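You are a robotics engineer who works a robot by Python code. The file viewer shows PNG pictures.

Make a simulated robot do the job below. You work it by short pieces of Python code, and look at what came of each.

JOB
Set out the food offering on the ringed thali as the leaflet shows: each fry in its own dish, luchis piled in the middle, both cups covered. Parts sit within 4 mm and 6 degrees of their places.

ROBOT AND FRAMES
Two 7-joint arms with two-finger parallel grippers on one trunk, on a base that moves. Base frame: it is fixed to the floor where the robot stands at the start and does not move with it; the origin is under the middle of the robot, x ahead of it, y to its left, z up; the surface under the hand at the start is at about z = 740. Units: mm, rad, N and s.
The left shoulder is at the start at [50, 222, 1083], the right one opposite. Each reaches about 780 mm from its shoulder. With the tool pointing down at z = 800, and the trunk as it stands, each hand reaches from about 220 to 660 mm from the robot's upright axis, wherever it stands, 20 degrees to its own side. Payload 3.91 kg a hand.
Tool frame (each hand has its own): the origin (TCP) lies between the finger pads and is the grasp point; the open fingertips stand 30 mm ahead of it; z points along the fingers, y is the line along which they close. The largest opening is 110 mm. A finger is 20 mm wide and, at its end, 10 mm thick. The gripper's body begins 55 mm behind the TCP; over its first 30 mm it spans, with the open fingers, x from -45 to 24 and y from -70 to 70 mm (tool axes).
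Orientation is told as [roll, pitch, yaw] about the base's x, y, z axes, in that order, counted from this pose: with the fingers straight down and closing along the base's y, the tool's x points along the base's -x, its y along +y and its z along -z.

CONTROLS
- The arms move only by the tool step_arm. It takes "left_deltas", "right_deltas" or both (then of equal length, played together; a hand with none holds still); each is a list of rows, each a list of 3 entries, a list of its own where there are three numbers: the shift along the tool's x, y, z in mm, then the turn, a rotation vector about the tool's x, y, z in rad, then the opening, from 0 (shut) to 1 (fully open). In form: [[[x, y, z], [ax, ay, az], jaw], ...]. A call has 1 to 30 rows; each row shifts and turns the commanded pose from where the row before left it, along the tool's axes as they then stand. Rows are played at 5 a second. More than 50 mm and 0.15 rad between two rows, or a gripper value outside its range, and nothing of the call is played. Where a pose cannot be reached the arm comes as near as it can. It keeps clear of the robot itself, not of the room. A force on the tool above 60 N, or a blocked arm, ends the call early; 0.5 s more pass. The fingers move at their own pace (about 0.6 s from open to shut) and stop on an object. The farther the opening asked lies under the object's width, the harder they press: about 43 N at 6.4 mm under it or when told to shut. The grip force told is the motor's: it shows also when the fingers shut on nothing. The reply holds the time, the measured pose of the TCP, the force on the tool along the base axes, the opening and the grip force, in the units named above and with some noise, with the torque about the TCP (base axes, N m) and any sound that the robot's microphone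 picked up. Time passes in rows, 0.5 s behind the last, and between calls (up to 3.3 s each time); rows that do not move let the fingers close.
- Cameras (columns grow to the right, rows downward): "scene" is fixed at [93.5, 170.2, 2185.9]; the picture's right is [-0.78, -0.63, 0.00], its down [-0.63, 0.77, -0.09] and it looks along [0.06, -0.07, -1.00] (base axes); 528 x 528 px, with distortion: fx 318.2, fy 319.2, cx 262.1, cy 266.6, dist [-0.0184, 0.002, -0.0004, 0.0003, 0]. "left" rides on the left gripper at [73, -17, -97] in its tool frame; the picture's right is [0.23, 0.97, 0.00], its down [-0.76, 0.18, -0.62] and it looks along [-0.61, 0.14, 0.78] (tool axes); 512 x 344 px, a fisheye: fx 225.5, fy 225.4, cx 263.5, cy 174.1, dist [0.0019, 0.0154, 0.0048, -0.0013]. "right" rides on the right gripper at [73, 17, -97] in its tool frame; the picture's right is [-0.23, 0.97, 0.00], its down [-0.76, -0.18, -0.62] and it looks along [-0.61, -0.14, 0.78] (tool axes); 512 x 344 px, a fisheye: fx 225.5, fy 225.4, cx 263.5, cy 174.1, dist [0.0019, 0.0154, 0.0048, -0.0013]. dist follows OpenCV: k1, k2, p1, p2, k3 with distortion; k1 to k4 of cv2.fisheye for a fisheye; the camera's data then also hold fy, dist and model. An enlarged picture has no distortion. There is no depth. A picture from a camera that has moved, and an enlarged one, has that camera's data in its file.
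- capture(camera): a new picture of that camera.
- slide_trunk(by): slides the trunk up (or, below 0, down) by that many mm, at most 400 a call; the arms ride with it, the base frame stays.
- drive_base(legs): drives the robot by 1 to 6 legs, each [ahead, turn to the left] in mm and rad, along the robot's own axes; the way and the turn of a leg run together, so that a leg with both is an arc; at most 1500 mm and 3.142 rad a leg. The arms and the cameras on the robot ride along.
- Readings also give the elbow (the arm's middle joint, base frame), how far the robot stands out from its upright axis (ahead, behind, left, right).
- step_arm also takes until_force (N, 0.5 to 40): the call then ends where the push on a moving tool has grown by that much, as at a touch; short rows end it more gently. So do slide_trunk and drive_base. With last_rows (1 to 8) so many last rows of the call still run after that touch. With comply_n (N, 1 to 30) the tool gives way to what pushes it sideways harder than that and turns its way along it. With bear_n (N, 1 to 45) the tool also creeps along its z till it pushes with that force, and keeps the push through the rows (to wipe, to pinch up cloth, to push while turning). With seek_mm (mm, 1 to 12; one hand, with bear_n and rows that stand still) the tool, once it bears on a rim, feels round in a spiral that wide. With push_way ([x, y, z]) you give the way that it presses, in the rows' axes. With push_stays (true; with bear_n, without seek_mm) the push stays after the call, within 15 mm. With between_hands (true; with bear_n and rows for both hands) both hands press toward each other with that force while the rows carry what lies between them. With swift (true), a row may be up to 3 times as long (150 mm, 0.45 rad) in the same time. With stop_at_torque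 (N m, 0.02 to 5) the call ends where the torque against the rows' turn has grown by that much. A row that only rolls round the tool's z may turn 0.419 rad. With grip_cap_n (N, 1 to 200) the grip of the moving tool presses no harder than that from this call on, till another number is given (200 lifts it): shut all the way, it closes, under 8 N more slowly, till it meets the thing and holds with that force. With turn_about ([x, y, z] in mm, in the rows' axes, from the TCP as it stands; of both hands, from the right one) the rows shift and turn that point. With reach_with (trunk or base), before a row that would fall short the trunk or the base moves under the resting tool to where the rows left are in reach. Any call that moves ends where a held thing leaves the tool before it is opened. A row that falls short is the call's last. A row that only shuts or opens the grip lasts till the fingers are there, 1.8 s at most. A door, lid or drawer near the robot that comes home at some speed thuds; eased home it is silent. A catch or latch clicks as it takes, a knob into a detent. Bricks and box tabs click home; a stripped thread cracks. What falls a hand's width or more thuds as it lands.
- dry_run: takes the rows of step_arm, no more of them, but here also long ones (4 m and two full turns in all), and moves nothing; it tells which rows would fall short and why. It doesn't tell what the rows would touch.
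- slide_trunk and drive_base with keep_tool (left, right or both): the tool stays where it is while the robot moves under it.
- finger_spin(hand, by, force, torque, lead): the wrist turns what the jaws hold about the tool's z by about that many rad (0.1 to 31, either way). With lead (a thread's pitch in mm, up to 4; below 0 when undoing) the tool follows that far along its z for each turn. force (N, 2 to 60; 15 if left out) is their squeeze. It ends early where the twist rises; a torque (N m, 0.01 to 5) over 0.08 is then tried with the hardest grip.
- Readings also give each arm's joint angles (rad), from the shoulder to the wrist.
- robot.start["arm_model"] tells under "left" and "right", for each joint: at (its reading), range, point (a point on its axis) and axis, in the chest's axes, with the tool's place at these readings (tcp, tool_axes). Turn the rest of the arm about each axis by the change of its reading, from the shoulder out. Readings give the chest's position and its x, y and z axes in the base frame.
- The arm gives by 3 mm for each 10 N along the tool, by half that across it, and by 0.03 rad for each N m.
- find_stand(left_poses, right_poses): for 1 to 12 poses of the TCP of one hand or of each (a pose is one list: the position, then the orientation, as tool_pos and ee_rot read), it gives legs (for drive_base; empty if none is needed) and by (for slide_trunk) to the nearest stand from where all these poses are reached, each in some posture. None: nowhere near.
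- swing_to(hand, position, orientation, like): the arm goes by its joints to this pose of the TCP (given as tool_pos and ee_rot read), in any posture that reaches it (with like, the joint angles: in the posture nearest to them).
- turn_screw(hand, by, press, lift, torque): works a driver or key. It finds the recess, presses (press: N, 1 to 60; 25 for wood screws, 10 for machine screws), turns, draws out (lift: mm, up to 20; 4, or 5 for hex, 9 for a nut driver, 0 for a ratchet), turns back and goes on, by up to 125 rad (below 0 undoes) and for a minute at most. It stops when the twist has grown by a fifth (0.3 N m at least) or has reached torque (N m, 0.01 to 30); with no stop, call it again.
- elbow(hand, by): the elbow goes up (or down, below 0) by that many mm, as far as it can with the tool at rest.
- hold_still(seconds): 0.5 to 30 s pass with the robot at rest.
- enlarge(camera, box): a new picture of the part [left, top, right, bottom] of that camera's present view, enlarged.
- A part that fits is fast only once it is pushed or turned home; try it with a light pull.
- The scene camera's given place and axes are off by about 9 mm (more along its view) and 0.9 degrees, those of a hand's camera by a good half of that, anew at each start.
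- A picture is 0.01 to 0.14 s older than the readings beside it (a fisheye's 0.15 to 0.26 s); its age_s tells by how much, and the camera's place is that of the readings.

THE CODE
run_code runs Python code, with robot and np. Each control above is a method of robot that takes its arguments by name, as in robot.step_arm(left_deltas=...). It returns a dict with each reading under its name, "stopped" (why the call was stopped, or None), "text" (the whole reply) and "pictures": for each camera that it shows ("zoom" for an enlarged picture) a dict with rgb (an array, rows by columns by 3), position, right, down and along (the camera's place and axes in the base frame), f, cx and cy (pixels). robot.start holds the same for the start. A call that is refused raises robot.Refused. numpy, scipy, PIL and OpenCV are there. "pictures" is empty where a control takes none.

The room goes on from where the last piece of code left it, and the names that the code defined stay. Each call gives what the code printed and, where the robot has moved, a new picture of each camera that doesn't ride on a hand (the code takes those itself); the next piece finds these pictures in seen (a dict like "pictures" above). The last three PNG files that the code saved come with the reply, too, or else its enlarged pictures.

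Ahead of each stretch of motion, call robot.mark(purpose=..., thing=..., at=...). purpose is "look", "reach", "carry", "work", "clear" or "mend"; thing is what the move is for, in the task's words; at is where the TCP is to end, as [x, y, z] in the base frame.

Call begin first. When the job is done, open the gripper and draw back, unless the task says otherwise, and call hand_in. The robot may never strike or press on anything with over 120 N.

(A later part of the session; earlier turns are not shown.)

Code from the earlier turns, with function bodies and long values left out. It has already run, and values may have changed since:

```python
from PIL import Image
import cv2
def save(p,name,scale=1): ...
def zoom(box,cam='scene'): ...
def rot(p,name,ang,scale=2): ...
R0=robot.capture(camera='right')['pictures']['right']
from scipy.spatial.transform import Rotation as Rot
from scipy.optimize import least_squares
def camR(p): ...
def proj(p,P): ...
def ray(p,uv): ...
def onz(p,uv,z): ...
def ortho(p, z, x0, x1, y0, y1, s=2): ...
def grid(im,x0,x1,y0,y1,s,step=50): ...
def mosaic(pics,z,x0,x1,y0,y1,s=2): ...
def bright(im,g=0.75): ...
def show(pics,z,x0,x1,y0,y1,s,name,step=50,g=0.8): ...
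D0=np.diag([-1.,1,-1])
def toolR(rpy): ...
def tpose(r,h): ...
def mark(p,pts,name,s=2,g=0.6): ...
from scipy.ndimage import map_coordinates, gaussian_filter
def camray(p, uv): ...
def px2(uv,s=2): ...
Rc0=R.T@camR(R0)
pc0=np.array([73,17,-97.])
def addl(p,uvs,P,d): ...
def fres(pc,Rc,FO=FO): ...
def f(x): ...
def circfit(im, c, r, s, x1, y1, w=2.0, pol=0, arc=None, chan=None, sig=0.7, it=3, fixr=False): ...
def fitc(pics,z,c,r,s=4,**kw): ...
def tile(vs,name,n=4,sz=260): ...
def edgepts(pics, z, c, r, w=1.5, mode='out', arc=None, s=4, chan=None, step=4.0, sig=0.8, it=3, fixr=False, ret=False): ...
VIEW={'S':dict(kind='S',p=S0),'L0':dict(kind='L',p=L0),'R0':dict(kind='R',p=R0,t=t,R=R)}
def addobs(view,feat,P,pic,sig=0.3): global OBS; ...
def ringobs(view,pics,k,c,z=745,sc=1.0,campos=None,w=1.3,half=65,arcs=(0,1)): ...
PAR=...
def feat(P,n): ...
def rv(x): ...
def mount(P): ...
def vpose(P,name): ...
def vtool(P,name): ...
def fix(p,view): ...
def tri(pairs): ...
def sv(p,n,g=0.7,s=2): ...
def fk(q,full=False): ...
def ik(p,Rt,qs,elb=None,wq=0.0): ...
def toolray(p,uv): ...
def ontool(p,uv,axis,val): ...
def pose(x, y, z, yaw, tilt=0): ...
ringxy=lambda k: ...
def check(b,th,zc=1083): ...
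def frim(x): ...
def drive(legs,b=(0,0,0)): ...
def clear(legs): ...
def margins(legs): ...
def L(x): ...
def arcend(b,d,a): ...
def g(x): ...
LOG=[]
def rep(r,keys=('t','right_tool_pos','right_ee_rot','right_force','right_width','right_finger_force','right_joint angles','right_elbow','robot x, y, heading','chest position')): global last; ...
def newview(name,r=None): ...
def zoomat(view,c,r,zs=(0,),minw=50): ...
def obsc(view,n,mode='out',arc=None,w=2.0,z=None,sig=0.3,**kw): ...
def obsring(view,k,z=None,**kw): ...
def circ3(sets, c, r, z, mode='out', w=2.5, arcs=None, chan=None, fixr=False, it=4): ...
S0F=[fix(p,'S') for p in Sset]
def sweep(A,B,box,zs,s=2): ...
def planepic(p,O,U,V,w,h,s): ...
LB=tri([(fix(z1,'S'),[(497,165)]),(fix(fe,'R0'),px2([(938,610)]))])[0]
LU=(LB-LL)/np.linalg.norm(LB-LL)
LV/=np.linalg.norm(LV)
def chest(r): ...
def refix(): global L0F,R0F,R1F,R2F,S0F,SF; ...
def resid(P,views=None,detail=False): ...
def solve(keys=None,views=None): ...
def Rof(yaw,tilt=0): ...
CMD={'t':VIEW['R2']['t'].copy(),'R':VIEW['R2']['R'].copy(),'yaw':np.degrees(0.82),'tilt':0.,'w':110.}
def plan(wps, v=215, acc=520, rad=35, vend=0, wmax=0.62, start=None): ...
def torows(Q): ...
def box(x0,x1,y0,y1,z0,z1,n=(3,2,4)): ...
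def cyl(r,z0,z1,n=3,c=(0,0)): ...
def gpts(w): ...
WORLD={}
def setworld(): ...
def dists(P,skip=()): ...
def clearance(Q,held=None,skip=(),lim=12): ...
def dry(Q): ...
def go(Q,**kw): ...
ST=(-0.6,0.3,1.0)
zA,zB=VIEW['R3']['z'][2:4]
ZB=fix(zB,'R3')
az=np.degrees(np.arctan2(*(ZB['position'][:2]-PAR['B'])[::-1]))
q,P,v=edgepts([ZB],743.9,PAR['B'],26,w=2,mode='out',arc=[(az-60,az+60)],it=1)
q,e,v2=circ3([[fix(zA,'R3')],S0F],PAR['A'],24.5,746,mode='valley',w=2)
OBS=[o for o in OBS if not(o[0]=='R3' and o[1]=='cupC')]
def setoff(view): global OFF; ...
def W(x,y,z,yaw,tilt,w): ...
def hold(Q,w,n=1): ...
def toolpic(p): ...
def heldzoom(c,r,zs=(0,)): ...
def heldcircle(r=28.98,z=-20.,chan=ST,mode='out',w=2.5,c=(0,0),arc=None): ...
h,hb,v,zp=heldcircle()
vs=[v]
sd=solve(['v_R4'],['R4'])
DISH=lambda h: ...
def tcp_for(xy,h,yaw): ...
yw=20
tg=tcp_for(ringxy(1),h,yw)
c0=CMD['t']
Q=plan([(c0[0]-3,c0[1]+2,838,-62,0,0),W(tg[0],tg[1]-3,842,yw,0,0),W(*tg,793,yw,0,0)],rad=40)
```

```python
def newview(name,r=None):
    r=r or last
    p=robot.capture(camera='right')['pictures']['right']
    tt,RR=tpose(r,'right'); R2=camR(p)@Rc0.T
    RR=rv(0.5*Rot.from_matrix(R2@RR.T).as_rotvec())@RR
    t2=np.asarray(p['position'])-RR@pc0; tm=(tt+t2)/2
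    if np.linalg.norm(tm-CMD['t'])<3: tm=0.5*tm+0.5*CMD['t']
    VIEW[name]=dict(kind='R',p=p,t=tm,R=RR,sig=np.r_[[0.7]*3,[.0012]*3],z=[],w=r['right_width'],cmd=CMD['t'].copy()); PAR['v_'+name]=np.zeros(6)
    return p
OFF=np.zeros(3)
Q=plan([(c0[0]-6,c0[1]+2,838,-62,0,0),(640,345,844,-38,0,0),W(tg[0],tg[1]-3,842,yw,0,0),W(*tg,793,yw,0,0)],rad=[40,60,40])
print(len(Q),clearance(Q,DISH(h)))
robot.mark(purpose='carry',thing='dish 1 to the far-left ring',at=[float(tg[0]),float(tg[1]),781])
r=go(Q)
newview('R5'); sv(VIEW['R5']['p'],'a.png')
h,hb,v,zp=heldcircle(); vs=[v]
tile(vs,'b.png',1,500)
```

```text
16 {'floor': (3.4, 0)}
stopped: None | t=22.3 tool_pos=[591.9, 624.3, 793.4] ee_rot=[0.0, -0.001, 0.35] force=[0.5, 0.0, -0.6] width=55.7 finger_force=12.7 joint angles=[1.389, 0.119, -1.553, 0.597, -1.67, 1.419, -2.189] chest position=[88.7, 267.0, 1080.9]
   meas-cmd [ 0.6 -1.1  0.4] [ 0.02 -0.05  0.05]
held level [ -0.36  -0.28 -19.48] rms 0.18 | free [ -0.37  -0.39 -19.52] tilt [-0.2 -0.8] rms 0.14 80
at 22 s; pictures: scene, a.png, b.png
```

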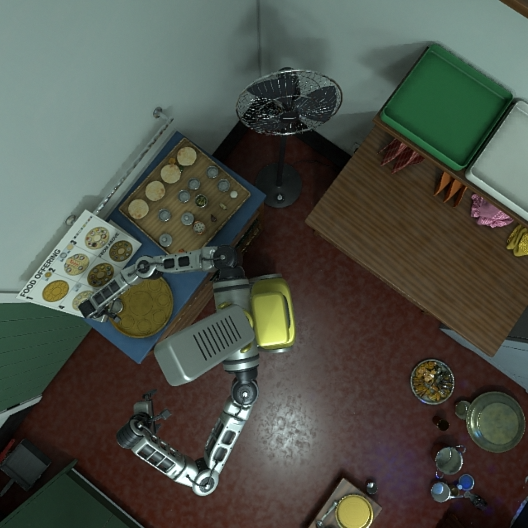

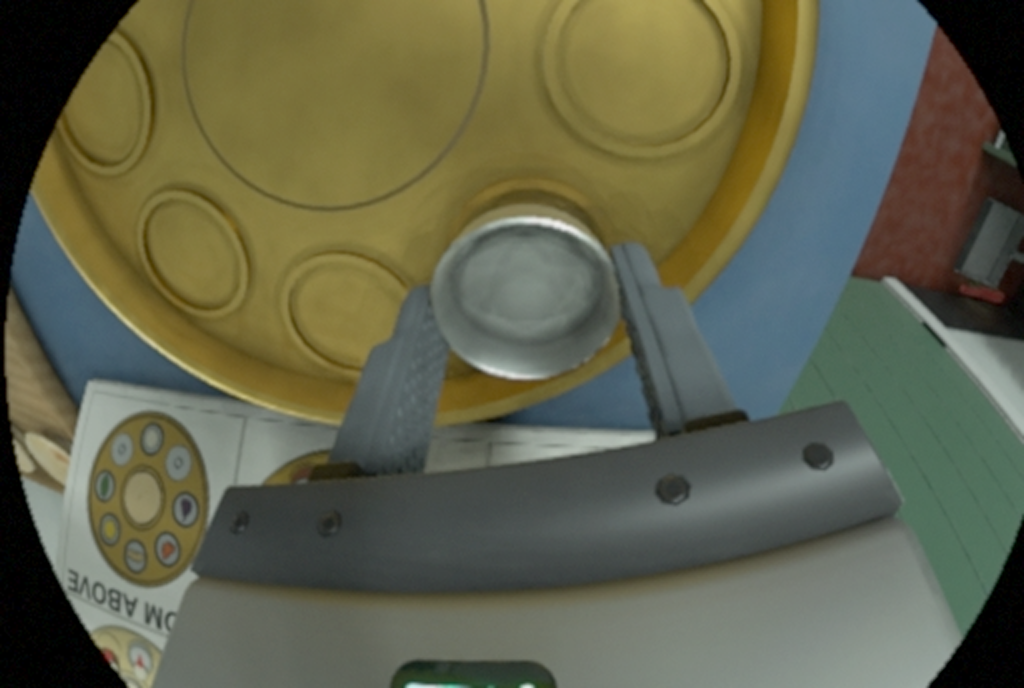

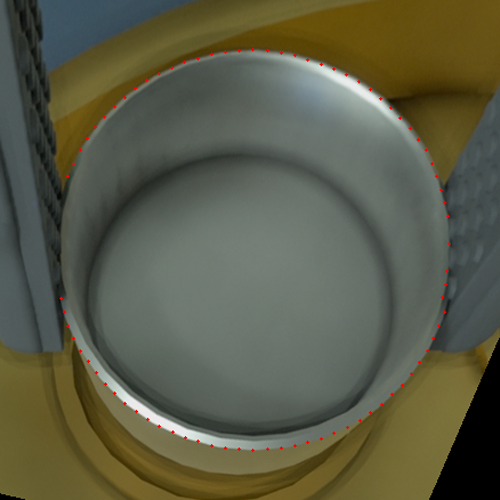

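```python
PAR['rim']=np.array([16.3,151.8]); _feat=feat
def feat(P,n):
    if n=='rim': return np.r_[P['th'][:2],P['th'][4]+P['rim'][0]],P['rim'][1]
    return _feat(P,n)
HELD=None
def vismask(view,skip=()):
    V=VIEW[view]; p=fix(V['p'],view); tt,RR=vtool(PAR,view); m=np.zeros((344,512),np.uint8)
    def hull(P):
        uv=proj(p,P); cv2.fillConvexPoly(m,cv2.convexHull(np.round(uv).astype(np.int32)),1)
    h_=V['w']/2
    for sg in (1,-1):
        for b in (box(-10,10,h_,h_+10,3,30,(3,3,5)),box(-10,10,h_,h_+15,-55,3,(3,3,7))): hull(tt+(b*[1,sg,1])@RR.T)
    if HELD is not None: hull(tt+HELD@RR.T)
    for n,(x,y,r,z) in WORLD.items():
        if n not in skip and np.hypot(x-tt[0],y-tt[1])<330: 
            P=cyl(r,744 if not n.endswith('k') else z-22,z,2,(x,y))
            if ((P-p['position'])@p['along']).min()>-20: hull(P)
    cv2.fillPoly(m,[np.array([[0,290],[98,285],[112,243],[250,232],[425,199],[452,250],[512,250],[512,344],[0,344]])],1)
    return p,cv2.dilate(m,np.ones((5,5),np.uint8))
def visarcs(pm,c,r,within=None,maxang=62):
    p,m=pm; A=np.arange(0,360,4.) if within is None else np.arange(within[0],within[1],4.)
    P=np.c_[c[0]+r*np.cos(np.radians(A)),c[1]+r*np.sin(np.radians(A)),np.full(len(A),c[2])]; uv=proj(p,P); D=P-p['position']
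    ok=(uv[:,0]>4)&(uv[:,0]<507)&(uv[:,1]>4)&(uv[:,1]<339)&((D@p['along'])/np.linalg.norm(D,axis=1)>np.cos(np.radians(maxang)))
    ok[ok]=m[uv[ok,1].astype(int),uv[ok,0].astype(int)]==0
    return [(a,a+1) for a in A[ok]],uv[ok]
def zoomuv(view,uv,pad=8,minw=50):
    lo=uv.min(0)-pad; hi=uv.max(0)+pad; m=(lo+hi)/2; h_=np.maximum((hi-lo)/2,minw/2)
    z=zoom([int(max(0,m[0]-h_[0])),int(max(0,m[1]-h_[1])),int(min(512,m[0]+h_[0])),int(min(344,m[1]+h_[1]))],'right'); VIEW[view]['z'].append(z); return z
def obsv(view,n,mode='out',chan=None,w=2.0,within=None,skip=(),minn=12,sig=0.3,pm=None,**kw):
    c,r=feat(PAR,n); arcs,uv=visarcs(pm or vismask(view,skip=(n,n+'k')+tuple(skip)),c,r,within)
    if len(arcs)<minn: return None
    f=fix(zoomuv(view,uv),view)
    q,P,v=edgepts([f],c[2],c[:2],r,w=w,mode=mode,arc=arcs,chan=chan,fixr=len(arcs)<60,**kw)
    if len(P)<minn*0.7: return None
    addobs(view,n,P,f,sig); return v
def locthali(view,rings=True):
    pm=vismask(view); vs=[obsv(view,'mid','valley',w=3,pm=pm,sig=0.2,it=4),obsv(view,'rim','out',chan=(1,0.5,-1.5),w=3,pm=pm,it=4,s=3,sig=0.5)]
    solve(['v_'+view],[view])
    if rings:
        pm=vismask(view); cp=pm[0]['position']
        for k in range(8):
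            c,r=feat(PAR,'ri%d'%k); az=np.degrees(np.arctan2(c[1]-cp[1],c[0]-cp[0]))
            if np.hypot(*(c-cp)[:2])<210:
                vs.append(obsv(view,'ri%d'%k,'valley',w=1.2,within=(az-60,az+60),pm=pm,it=1,minn=15,sig=0.5)); vs.append(obsv(view,'ro%d'%k,'valley',w=1.2,within=(az+120,az+240),pm=pm,it=1,minn=15,sig=0.5))
        solve(['v_'+view],[view])
    print([d[1:] for d in resid(PAR,[view],True)]); return [v for v in vs if v is not None]
HELD=DISH(h)
vs=locthali('R5'); tile(vs,'a.png',4,280); setoff('R5')
lf3=zoom([40,200,110,296],'right'); LF3=planepic(fix(lf3,'R5'),LB-150*LU,LU,LV,150,150,7); Image.fromarray(LF3).save('b.png')
```

```text
[('mid', 0.27), ('rim', 0.94), ('ri0', 0.38), ('ro0', 0.81), ('ro1', 0.32), ('ri2', 0.28), ('ro2', 0.51), ('ro6', 0.52), ('ri7', 0.37), ('ro7', 0.89)]
OFF [ 0.18 -1.28  2.02] [ 0.11  0.1  -0.04]
at 22 s; pictures: a.png, b.png
```

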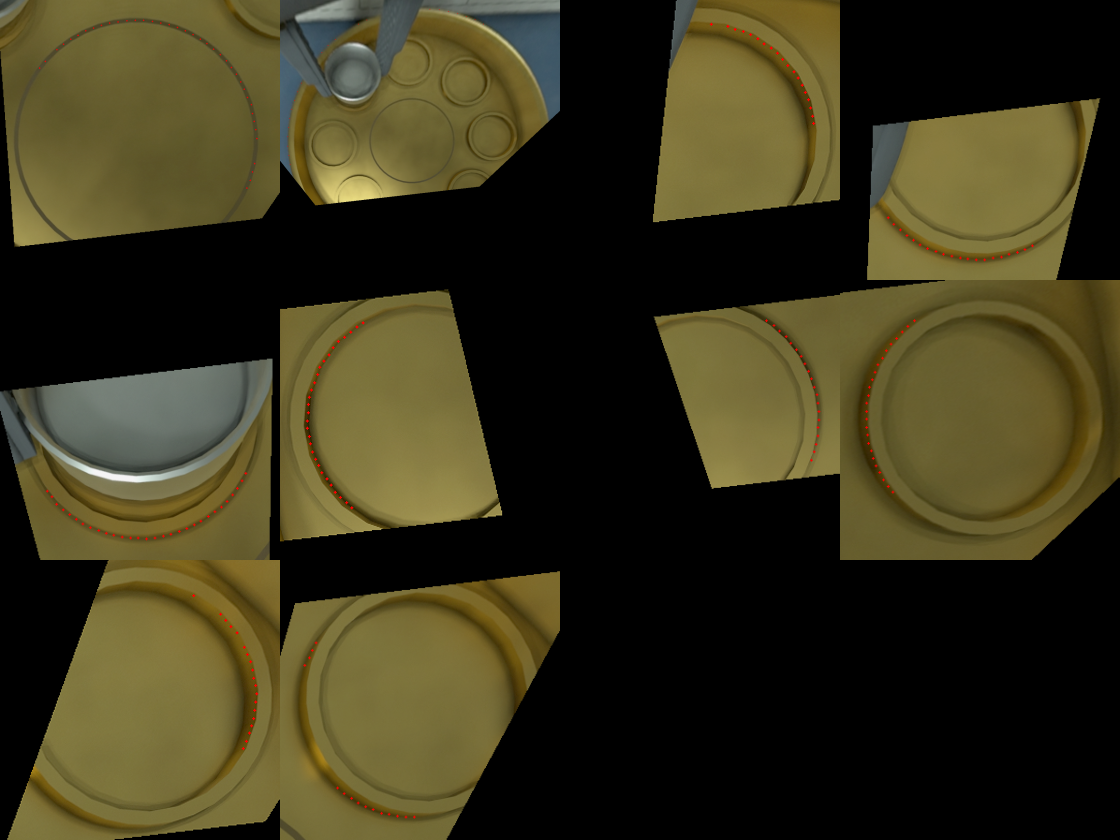

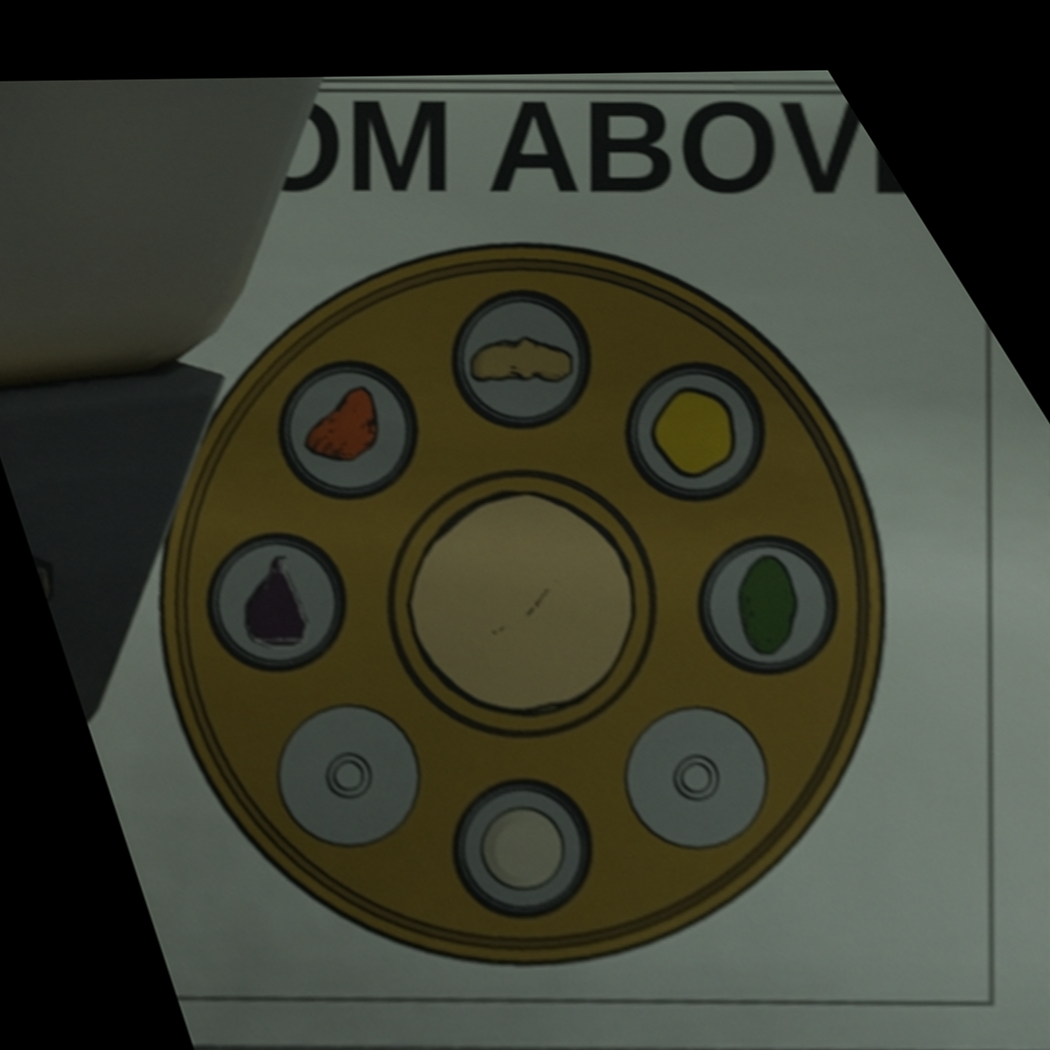

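```python
OBS=[o for o in OBS if not(o[0]=='R5' and o[1]!='mid')]; OBS=[o for o in OBS if o[0]!='R4']
solve(['v_R5'],['R5']); setoff('R5'); sd=solve(); setoff('R5'); refix()
print(PAR['th'],PAR['dish'],PAR['Rm'].round(4),resid(PAR,['R5'],True))
def overlay(view,c,z,radii,half=45,s=10,zp=None,g=0.7,marks=()):
    zp=zp or zoomat(view,(c[0],c[1],z),half)
    im=bright(mosaic([fix(zp,view)],z,c[0]-half,c[0]+half,c[1]-half,c[1]+half,s),g).copy()
    for r_ in radii:
        for a in np.radians(np.arange(0,360,4)): cv2.circle(im,(int(round((half-r_*np.sin(a))*s)),int(round((half-r_*np.cos(a))*s))),1,(255,0,0),-1)
    for m in marks: cv2.drawMarker(im,(int(round((half-(m[1]-c[1]))*s)),int(round((half-(m[0]-c[0]))*s))),(0,255,255),cv2.MARKER_CROSS,10,1)
    return im
zt_=PAR['th'][4]+1.8
tile([overlay('R5',ringxy(k),zt_,(27.6,31.1),38) for k in (1,2,0,7)],'a.png',2,520)
```

```text
OFF [ 0.19 -1.8   1.39] [-0.01 -0.05  0.01]
OFF [-0.09 -0.74  0.57] [ 0.01 -0.06 -0.01]
[521.75 549.1    0.05 103.56 742.23  55.14  27.65  31.2 ] [759.67  29.04] [-0.14  0.71  3.11  0.   -0.    0.  ] [('R5', 'mid', 0.11)]
at 22 s; pictures: a.png
```

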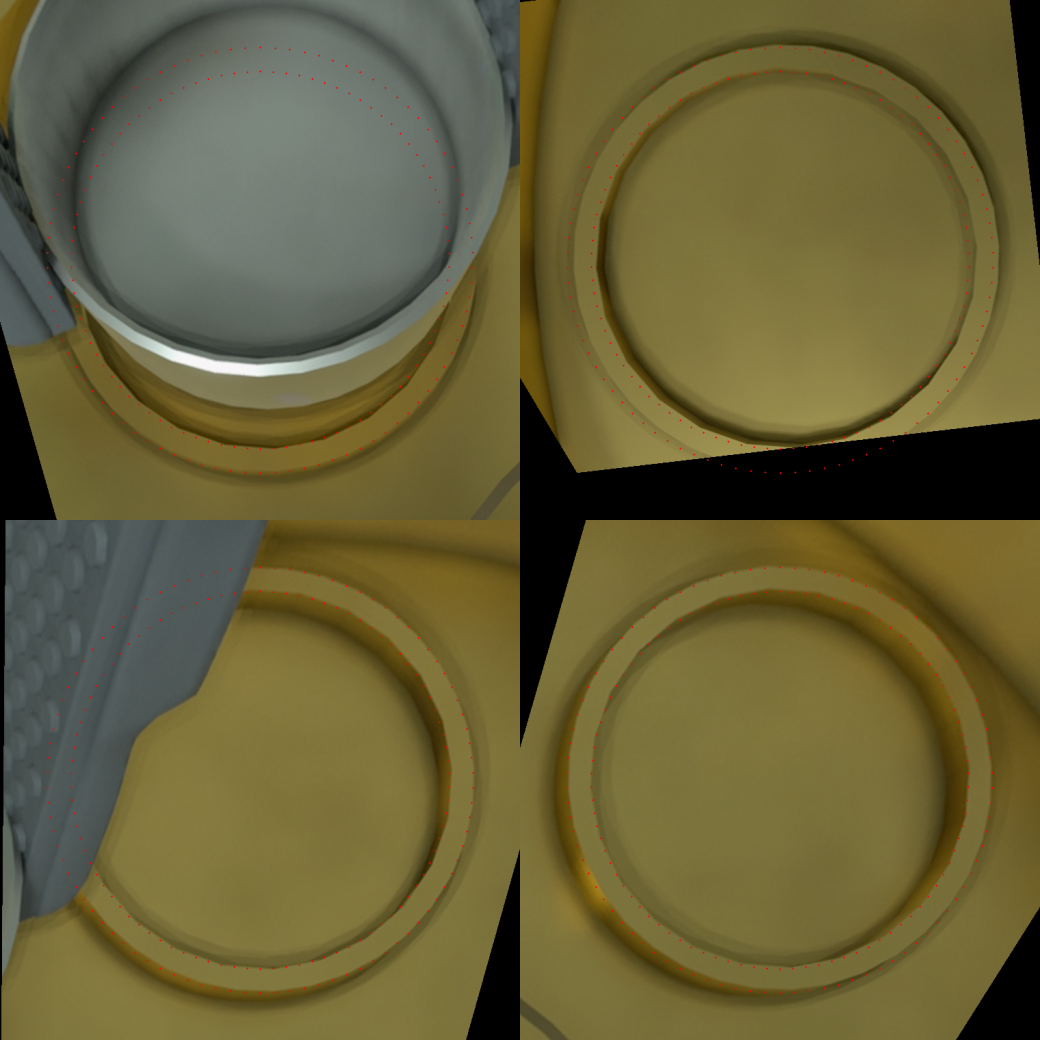

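```python
tg=tcp_for(ringxy(1),h,yw); zc=PAR['th'][4]+17.45-h[2]; print(tg,zc)
Q=plan([W(*tg,zc-0.3,yw,0,0)],v=30,acc=120); Q=hold(Q,0,2); print(Q[:,2])
r=go(Q); print(r['text'].splitlines()[-4:])
newview('R6'); h2,hb,v,zp=heldcircle(); obsv('R6','mid','valley',w=3,it=4,sig=0.2); solve(['v_R6'],['R6']); setoff('R6')
a,b=vtool(PAR,'R6'); dc=a+b@D0@h2; print('dish',dc,'ring',ringxy(1),PAR['th'][4]+17.45)
sv(zoomat('R6',np.r_[ringxy(1),750],40),'a.png')
```

```text
[591.27 626.45] 779.1572233131893
[789.85 785.04 780.66 778.29 778.29 778.29]
stopped: None | t=23.6 tool_pos=[590.9, 626.6, 779.8] ee_rot=[0.0, -0.003, 0.35] force=[1.6, 0.2, 4.1] width=55.7 finger_force=12.1 joint angles=[1.37, 0.086, -1.555, 0.536, -1.674, 1.396, -2.213] chest position=[88.5, 266.8, 1080.9]
   meas-cmd [-0.5 -0.6  1.5] [ 0.06 -0.16  0.05]
['stands out: [653.0, 293.0, 538.0, 293.0]', 'chest position: [88.5, 266.8, 1080.9]', 'chest axes: [[0.6824, 0.731, 0.0003], [-0.731, 0.6824, 0.0], [-0.0002, -0.0002, 1.0]]', 'stops so far: 1']
held level [ -0.35  -0.34 -19.59] rms 0.19 | free [ -0.48  -0.38 -19.37] tilt [ 0.1 -0.6] rms 0.17 79
OFF [-0.65  1.04  0.65] [ 0.11 -0.22  0.03]
dish [590.58 627.84 759.35] ring [591.03 626.07] 759.6771449409464
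at 24 s; pictures: scene, a.png
```

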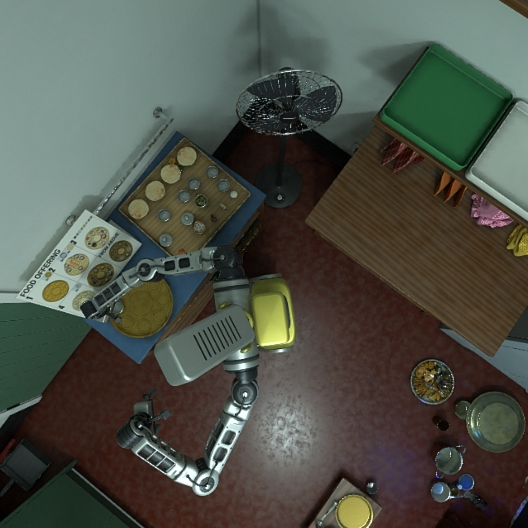

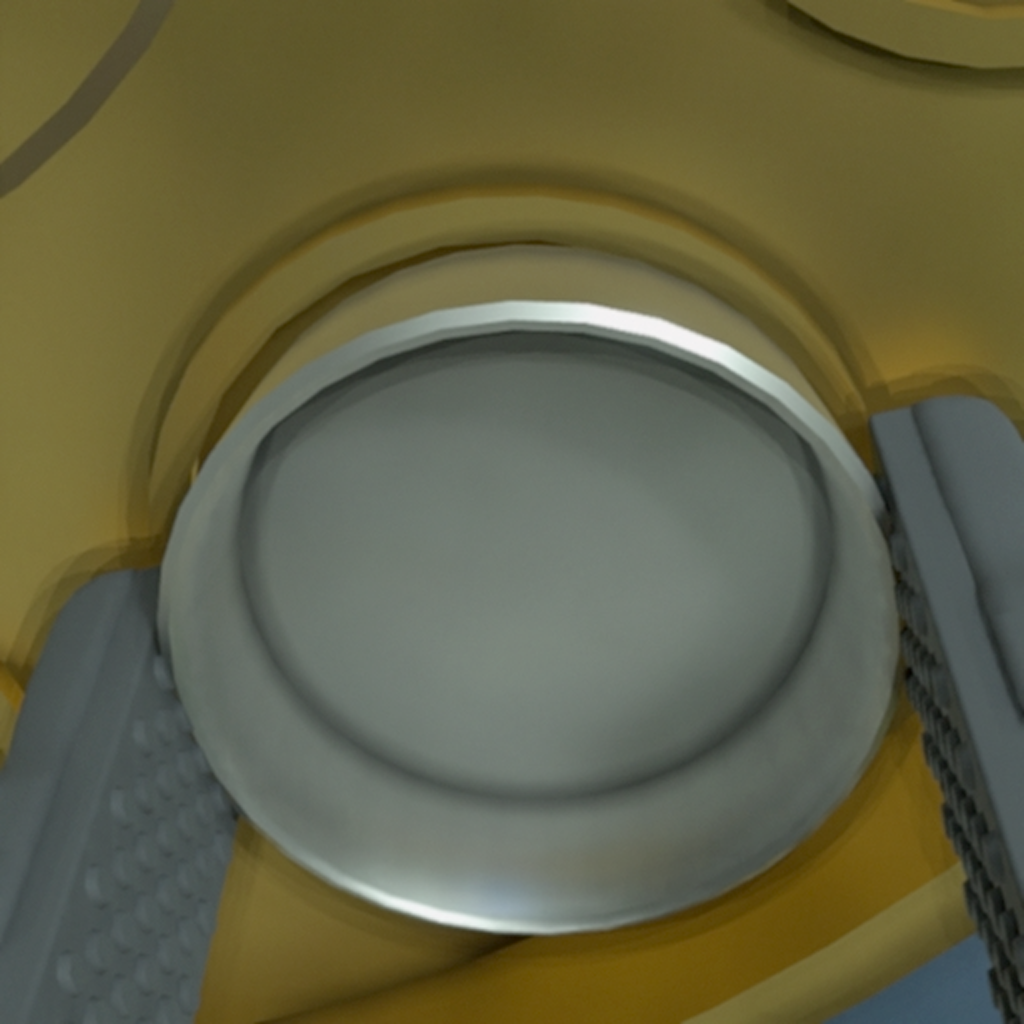

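```python
for r_ in LOG[-4:]: print(r_['right_force'],r_['right_moment'])
print(last['text'][:900])
Image.fromarray(overlay('R6',ringxy(1),PAR['th'][4]+2.0,(27.6,31.1),40,12)).save('a.png')
```

```text
[-0.8, -0.4, 1.1] [0.0, 0.01, -0.01]
[0.3, 0.1, 0.3] [0.02, -0.02, 0.0]
[0.5, 0.0, -0.6] [-0.01, 0.01, 0.03]
[1.6, 0.2, 4.1] [-0.03, -0.03, 0.04]
t: 23.6
left_tool_pos: [156.8, 725.2, 1032.0]
left_ee_rot: [0.0, -0.001, 0.821]
left_force: [0.7, 0.7, -0.1]
left_mean force: [-0.56, 0.05, 0.03]
left_moment: [-0.01, 0.0, 0.02]
left_width: 110.2
left_finger_force: 0.1
left_joint angles: [1.656, 1.033, -1.182, 1.939, -1.349, 1.983, -2.18]
left_elbow: [-105.3, 744.9, 1105.1]
right_tool_pos: [590.9, 626.6, 779.8]
right_ee_rot: [0.0, -0.003, 0.35]
right_force: [1.6, 0.2, 4.1]
right_mean force: [1.29, -0.56, 3.08]
right_moment: [-0.03, -0.03, 0.04]
right_width: 55.7
right_finger_force: 12.1
right_joint angles: [1.37, 0.086, -1.555, 0.536, -1.674, 1.396, -2.213]
right_elbow: [489.4, 360.1, 1019.9]
right joints allow a turn about the tool's z of: [5.236, -0.698]
trunk travel left (down, up): [-325.0, 157.0]
robot x, y, heading: [90.1, 266.7, 0.819]
stands out: [653.0, 293.0, 538.0, 293.0]
chest position: [88.5, 266.8, 1080.9]
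chest axes: [[0.6
at 24 s; pictures: a.png
```

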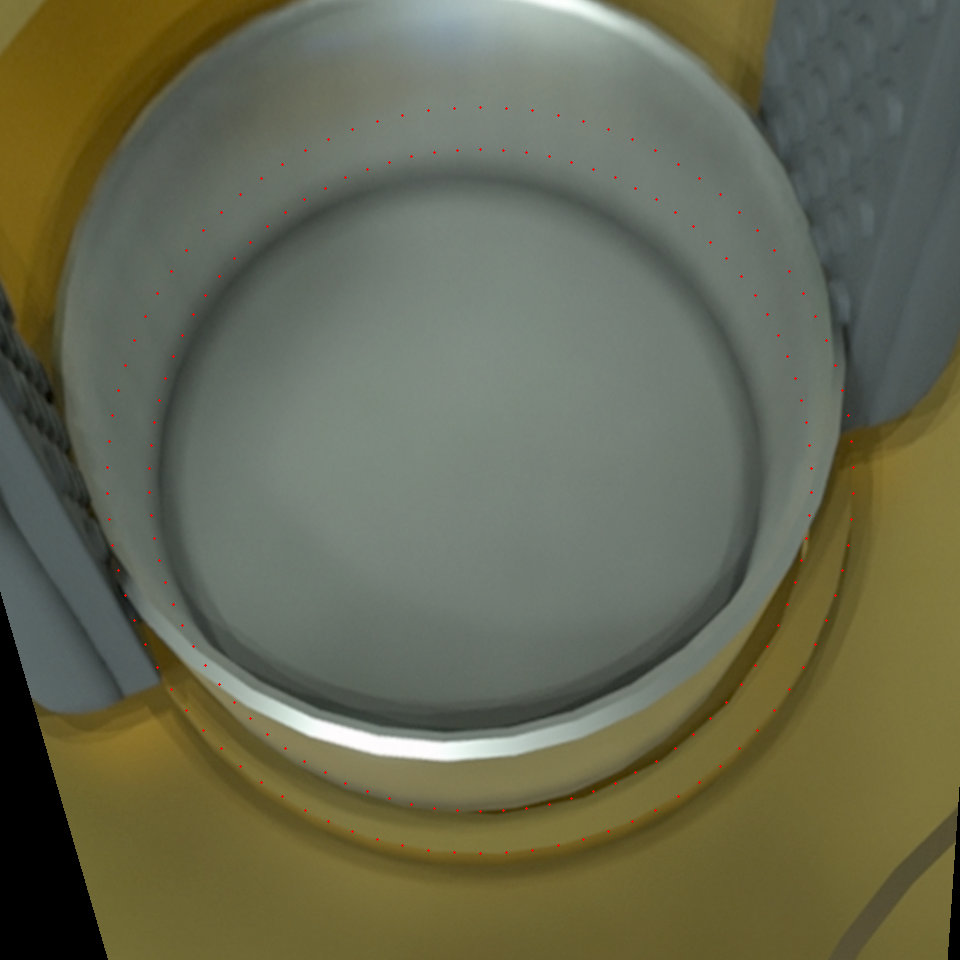

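```python
VIEW['R5']['sig']=np.r_[[1.5]*3,[.0015]*3]; VIEW['R3']['sig']=np.r_[[1.0,1.0,1.5],[.0015]*3]
sd=solve(); refix(); print(PAR['th'],PAR['dish']); setoff('R6')
for n in 'BCDEF': WORLD[n]=(*PAR[n][:2],29,761.5)
a,b=vtool(PAR,'R6'); dc=a+b@D0@h2; PAR['dish_1']=dc[:2]; WORLD['dish_1']=(*dc[:2],29,761.5); HELD=None
def cur(w=None): return np.r_[CMD['t'],CMD['yaw'],CMD['tilt'],CMD['w'] if w is None else w]
def release(w,thing):
    robot.mark(purpose='clear',thing=thing,at=[float(v) for v in CMD['t']])
    return go(np.array([cur(w)]))
def reach_plan(xy,z,yaw,w,tilt=0,via=None,zt=838,rad=38):
    c=cur(); wp=[(c[0],c[1],max(zt,c[2]+10),c[3],c[4],c[5])]
    if via is not None: wp+=via
    wp+=[(xy[0],xy[1],zt,yaw,tilt,w),(xy[0],xy[1],z,yaw,tilt,w)]
    return plan(wp,rad=[rad]+[60]*(len(wp)-3)+[rad])
r=release(68,'dish 1')
OFF=np.zeros(3); ZG=PAR['dish'][0]+19.8
Q=reach_plan(PAR['B'],ZG,-62,74,via=[(635,345,842,-28,0,72)]); print(len(Q),clearance(Q)); 
Q=hold(hold(Q,74),0); print(dry(Q))
```

```text
[522.07 548.24   0.05 103.34 742.85  55.02  27.59  31.14] [760.24  28.99]
OFF [-0.39  0.04  1.09] [ 0.1  -0.22  0.04]
stopped: None | t=24.2 tool_pos=[591.3, 626.4, 778.3] ee_rot=[0.0, -0.001, 0.35] force=[-0.1, -0.1, -0.1] width=67.6 finger_force=0.1 joint angles=[1.367, 0.084, -1.557, 0.532, -1.674, 1.393, -2.215] chest position=[88.6, 266.9, 1080.8]
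   meas-cmd [-0.1 -0.8  0. ] [ 0.02 -0.05  0.05]
17 {'B': (8.0, 15), 'dish_1': (4.8, 0), 'thrim': (3.2, 0), 'floor': (6.0, 16)}
every row is in reach
at 24 s; pictures: scene
```

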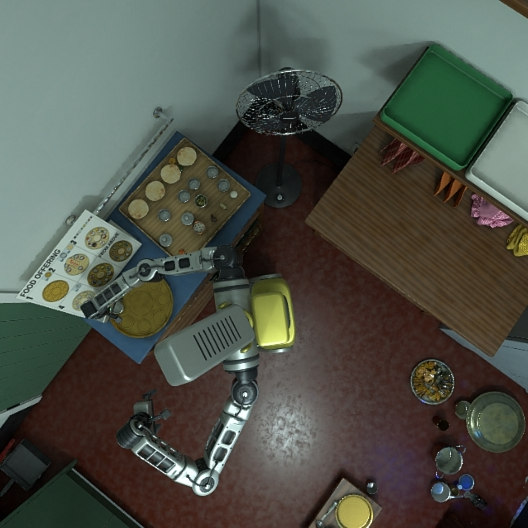

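```python
newview('R7'); obsv('R7','mid','valley',w=3,it=4,sig=0.2); solve(['v_R7'],['R7']); obsv('R7','dish_1',chan=ST,w=2); solve(['v_R7','dish_1'],['R7']); print('dish1 - ring',PAR['dish_1']-ringxy(1),resid(PAR,['R7'],True)); setoff('R7'); OFF=np.zeros(3)
robot.mark(purpose='reach',thing='dish 2',at=[*map(float,PAR['B']),float(ZG)])
r=go(Q,grip_cap_n=15); del WORLD['B']
h,hb,v,zp=heldcircle(); HELD=DISH(h)
def carry_plan(xy,z,yaw,tilt=0,via=None,zt=840,rad=40,v=215,acc=520):
    c=cur(); wp=[(c[0],c[1],zt,c[3],c[4],0)]
    if via is not None: wp+=via
    wp+=[(xy[0],xy[1],zt,yaw,tilt,0),(xy[0],xy[1],z,yaw,tilt,0)]
    return hold(plan(wp,rad=[rad]+[60]*(len(wp)-3)+[rad],v=v,acc=acc),0)
yw=-72; tg=tcp_for(ringxy(2),h,yw)
Q=carry_plan(tg,790,yw); print(len(Q),clearance(Q,HELD)); print(dry(Q)); tile([v],'a.png',1,400)
```

```text
dish1 - ring [-0.47  1.84] [('R7', 'mid', 0.09), ('R7', 'dish_1', 0.1)]
OFF [-0.79  0.11 -0.67] [ 0.08 -0.17  0.02]
stopped: None | t=30.1 tool_pos=[696.1, 172.4, 779.3] ee_rot=[-0.001, 0.002, -1.077] force=[-0.3, -0.1, -0.2] width=55.7 finger_force=12.3 joint angles=[1.192, 1.546, -1.552, 1.655, -1.609, 1.215, -1.129] chest position=[88.7, 267.0, 1080.9]
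   meas-cmd [-0.8 -0.4 -0.7] [0.07 0.1  0.29]
held level [  0.31  -0.32 -18.17] rms 0.19 | free [  0.27  -0.39 -18.12] tilt [-0.1 -0.6] rms 0.18 82
18 {'floor': (4.3, 0)}
every row is in reach
at 30 s; pictures: scene, a.png
```

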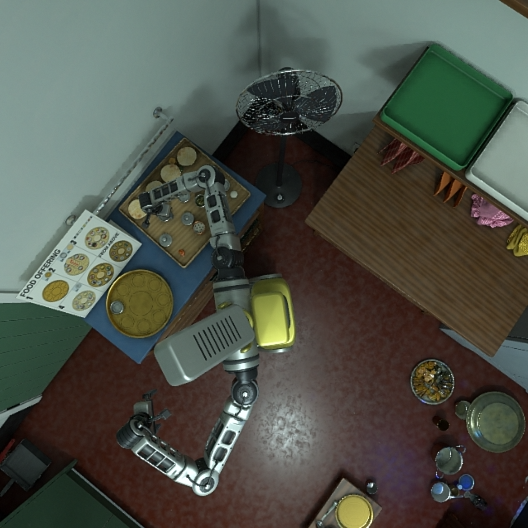

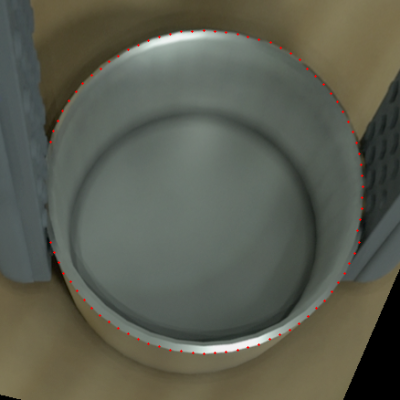

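```python
zs1=zoom([96,262,184,350]); f=fix(zs1,'S')
q,P,v=edgepts([f],PAR['dish'][0],PAR['dish_1'],29,w=2,chan=ST); print('scene dish1',q,q[:2]-ringxy(1)); addobs('S','dish_1',P,f)
q,P,v2=edgepts([f],PAR['th'][4],PAR['th'][:2],55,w=2,mode='valley'); print('mid',q,q[:2]-PAR['th'][:2])
for k in (4,5): ringobs('S',[f],k,ringxy(k),z=PAR['th'][4]+1)
robot.mark(purpose='carry',thing='dish 2 to the left ring',at=[float(tg[0]),float(tg[1]),779])
r=go(Q)
def locate(view,w=3):
    newview(view); pm=vismask(view); vs=[obsv(view,'mid','valley',w=w,it=4,sig=0.2,pm=pm)]
    for n in list(PAR):
        if n.startswith('dish_') and np.hypot(*(PAR[n]-CMD['t'][:2]))<170: vs.append(obsv(view,n,chan=ST,w=w,it=4,minn=30))
    solve(['v_'+view],[view]); print([d[1:] for d in resid(PAR,[view],True)]); setoff(view); return [v for v in vs if v is not None]
vs=locate('R8'); h,hb,v3,zp=heldcircle(z=h[2])
tile([v]+vs+[v3,overlay('R8',ringxy(2),PAR['th'][4]+2,(27.6,31.1),38)],'a.png',3,370)
```

```text
scene dish1 [590.58 626.39  28.98  90.  ] [-0.63  1.35]
mid [521.89 548.05  55.04  90.  ] [-0.18 -0.19]
stopped: None | t=34.0 tool_pos=[514.7, 650.0, 789.9] ee_rot=[0.003, 0.0, -1.253] force=[-0.2, 0.6, -1.0] width=54.5 finger_force=12.0 joint angles=[1.374, 0.059, -1.557, 0.761, -1.71, 1.429, -0.36] chest position=[88.7, 267.0, 1081.1]
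   meas-cmd [-2.2 -1.8 -0.1] [ 0.05 -0.16  0.21]
[('mid', 0.29), ('dish_1', 0.23)]
OFF [-0.88  0.38  1.08] [-0.03 -0.16  0.23]
held level [  0.25  -0.56 -18.03] rms 0.19 | free [  0.5   -0.61 -18.53] tilt [-0.5  0.6] rms 0.17 75
at 34 s; pictures: scene, a.png
```

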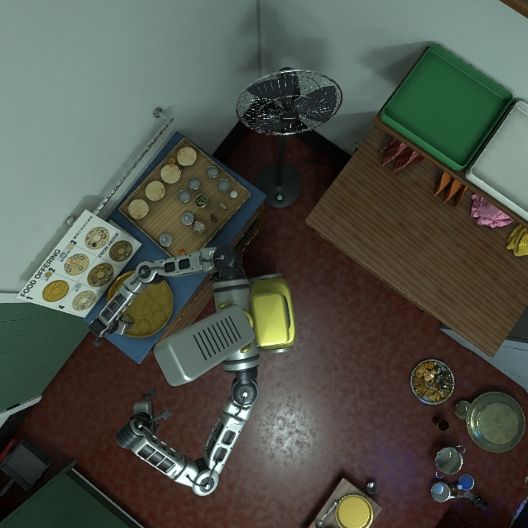

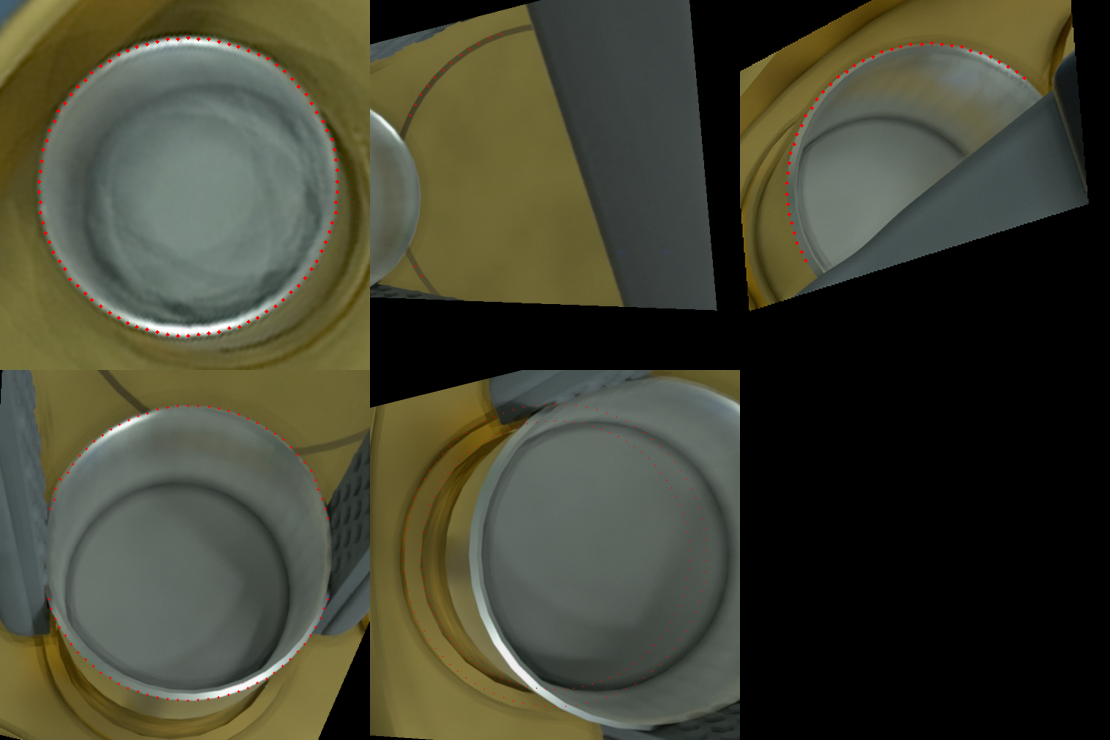

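```python
def ringdirect(view,k,r=27.55,half=80,hz=2.0):
    c=np.r_[ringxy(k),PAR['th'][4]+hz]; pm=vismask(view); cp=pm[0]['position']; az=np.degrees(np.arctan2(cp[1]-c[1],cp[0]-c[0]))
    arcs,uv=visarcs(pm,c,r+0.5,(az-half,az+half))
    if len(arcs)<8: return None,None
    f=fix(zoomuv(view,uv,pad=14),view)
    q,P,v=edgepts([f],c[2],c[:2],r,w=1.8,mode='in',arc=arcs,fixr=True,s=8,sig=1.2,it=3)
    e=np.linalg.norm(P[:,:2]-q[:2],axis=1)-q[2]
    print('ring',k,'seen-map',(q[:2]-c[:2]).round(2),'n',len(P),'/',len(arcs),'rms',e.std().round(2)); return q[:2],v
c2,v=ringdirect('R8',2)
# ring height from an earlier view: top edge and foot of the far inner wall
f=[fix(p,'R5') for p in VIEW['R5']['z']]
for k in (7,0):
    c=ringxy(k); cp=f[0]['position']; d=(c-cp[:2]); D=np.linalg.norm(d); d/=D
    im=mosaic(f,PAR['th'][4],c[0]-40,c[0]+40,c[1]-40,c[1]+40,10).astype(float).mean(2)
    rr=np.arange(24,36,0.25); pr=map_coordinates(im,[(40-rr*d[0])*10,(40-rr*d[1])*10],order=1); print(k,'slope',(D+28)/(cp[2]-745)); print(dict(zip(rr.tolist(),pr.round().astype(int).tolist())))
Image.fromarray(v).save('a.png')
```

```text
ring 2 seen-map [-1.04  0.2 ] n 35 / 35 rms 0.11
7 slope 1.3099534589929824
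{24.0: 55, 24.25: 53, 24.5: 51, 24.75: 47, 25.0: 44, 25.25: 39, 25.5: 36, 25.75: 34, 26.0: 31, 26.25: 27, 26.5: 24, 26.75: 25, 27.0: 28, 27.25: 29, 27.5: 32, 27.75: 36, 28.0: 39, 28.25: 42, 28.5: 43, 28.75: 46, 29.0: 47, 29.25: 47, 29.5: 48, 29.75: 49, 30.0: 49, 30.25: 55, 30.5: 57, 30.75: 56, 31.0: 56, 31.25: 56, 31.5: 57, 31.75: 55, 32.0: 56, 32.25: 57, 32.5: 56, 32.75: 56, 33.0: 57, 33.25: 55, 33.5: 42, 33.75: 35, 34.0: 37, 34.25: 37, 34.5: 37, 34.75: 37, 35.0: 37, 35.25: 37, 35.5: 35, 35.75: 35}
0 slope 1.0695769380492164
{24.0: 60, 24.25: 59, 24.5: 58, 24.75: 55, 25.0: 52, 25.25: 50, 25.5: 44, 25.75: 41, 26.0: 36, 26.25: 31, 26.5: 26, 26.75: 26, 27.0: 29, 27.25: 33, 27.5: 37, 27.75: 38, 28.0: 42, 28.25: 44, 28.5: 46, 28.75: 46, 29.0: 45, 29.25: 46, 29.5: 48, 29.75: 58, 30.0: 67, 30.25: 66, 30.5: 66, 30.75: 67, 31.0: 66, 31.25: 66, 31.5: 67, 31.75: 67, 32.0: 67, 32.25: 67, 32.5: 66, 32.75: 67, 33.0: 54, 33.25: 39, 33.5: 38, 33.75: 39, 34.0: 44, 34.25: 47, 34.5: 47, 34.75: 47, 35.0: 48, 35.25: 51, 35.5: 54, 35.75: 54}
at 34 s; pictures: a.png
```

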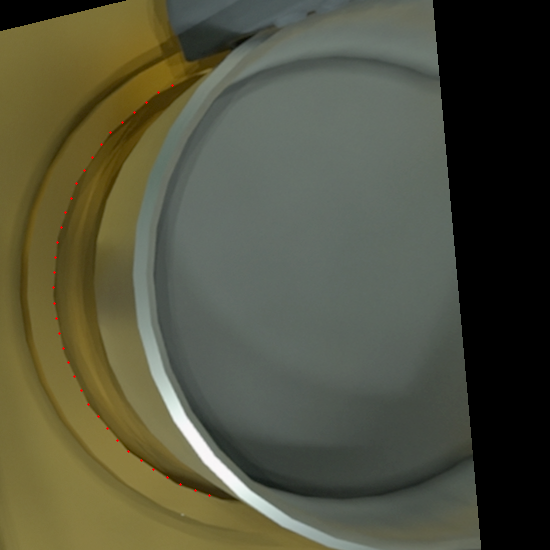

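```python
def setdown(xy,h,hh=17.4,press=0.0):
    tg=tcp_for(xy,h,CMD['yaw']); zc=PAR['th'][4]+hh-h[2]; w=W(*tg,zc-press,CMD['yaw'],0,0); print('move',(np.array(w[:3])-CMD['t']).round(2))
    mid=(w[0],w[1],w[2]+6,w[3],0,0)
    Q=hold(plan([mid,w],v=35,acc=160,rad=3),0,2); r=go(Q); print('   mean force',r.get('right_mean force'),'moment',r['right_moment']); return r
def seat(view,k,h):
    locate(view); c2,v=ringdirect(view,k,27.45,hz=2.5); h2,hb,v3,zp=heldcircle(z=h[2],chan=ST)
    a,b=vtool(PAR,view); dc=a+b@D0@h2; print('dish z - floor',(dc[2]-PAR['th'][4]).round(2),'dish - ring map',(dc[:2]-ringxy(k)).round(2),'dish - ring seen',None if c2 is None else (dc[:2]-c2).round(2))
    sv(zoomat(view,np.r_[ringxy(k),750],40),'a.png'); return dc
c2,v=ringdirect('R8',2,27.45,hz=2.5)
r=setdown(c2,h); dc=seat('R9',2,h)
```

```text
ring 2 seen-map [-1.04  0.44] n 34 / 34 rms 0.12
move [  0.09   0.08 -12.8 ]
stopped: None | t=35.2 tool_pos=[516.2, 650.3, 780.0] ee_rot=[0.004, 0.001, -1.251] force=[1.5, 0.1, 2.4] width=54.5 finger_force=12.2 joint angles=[1.356, 0.051, -1.562, 0.738, -1.717, 1.408, -0.37] chest position=[88.6, 266.9, 1081.1]
   meas-cmd [-0.7 -1.6  2.8] [ 0.13 -0.2   0.32]
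   mean force [0.15, -0.31, 2.55] moment [0.0, -0.03, -0.01]
[('mid', 0.2), ('dish_1', 0.23)]
OFF [-0.48  1.03  1.82] [ 0.04 -0.17  0.34]
held level [  0.29  -0.62 -18.02] rms 0.2 | free [  0.66  -0.68 -18.74] tilt [-0.8  0.7] rms 0.15 73
dish z - floor 18.15 dish - ring map [-0.63  1.05] dish - ring seen None
at 35 s; pictures: scene, a.png
```

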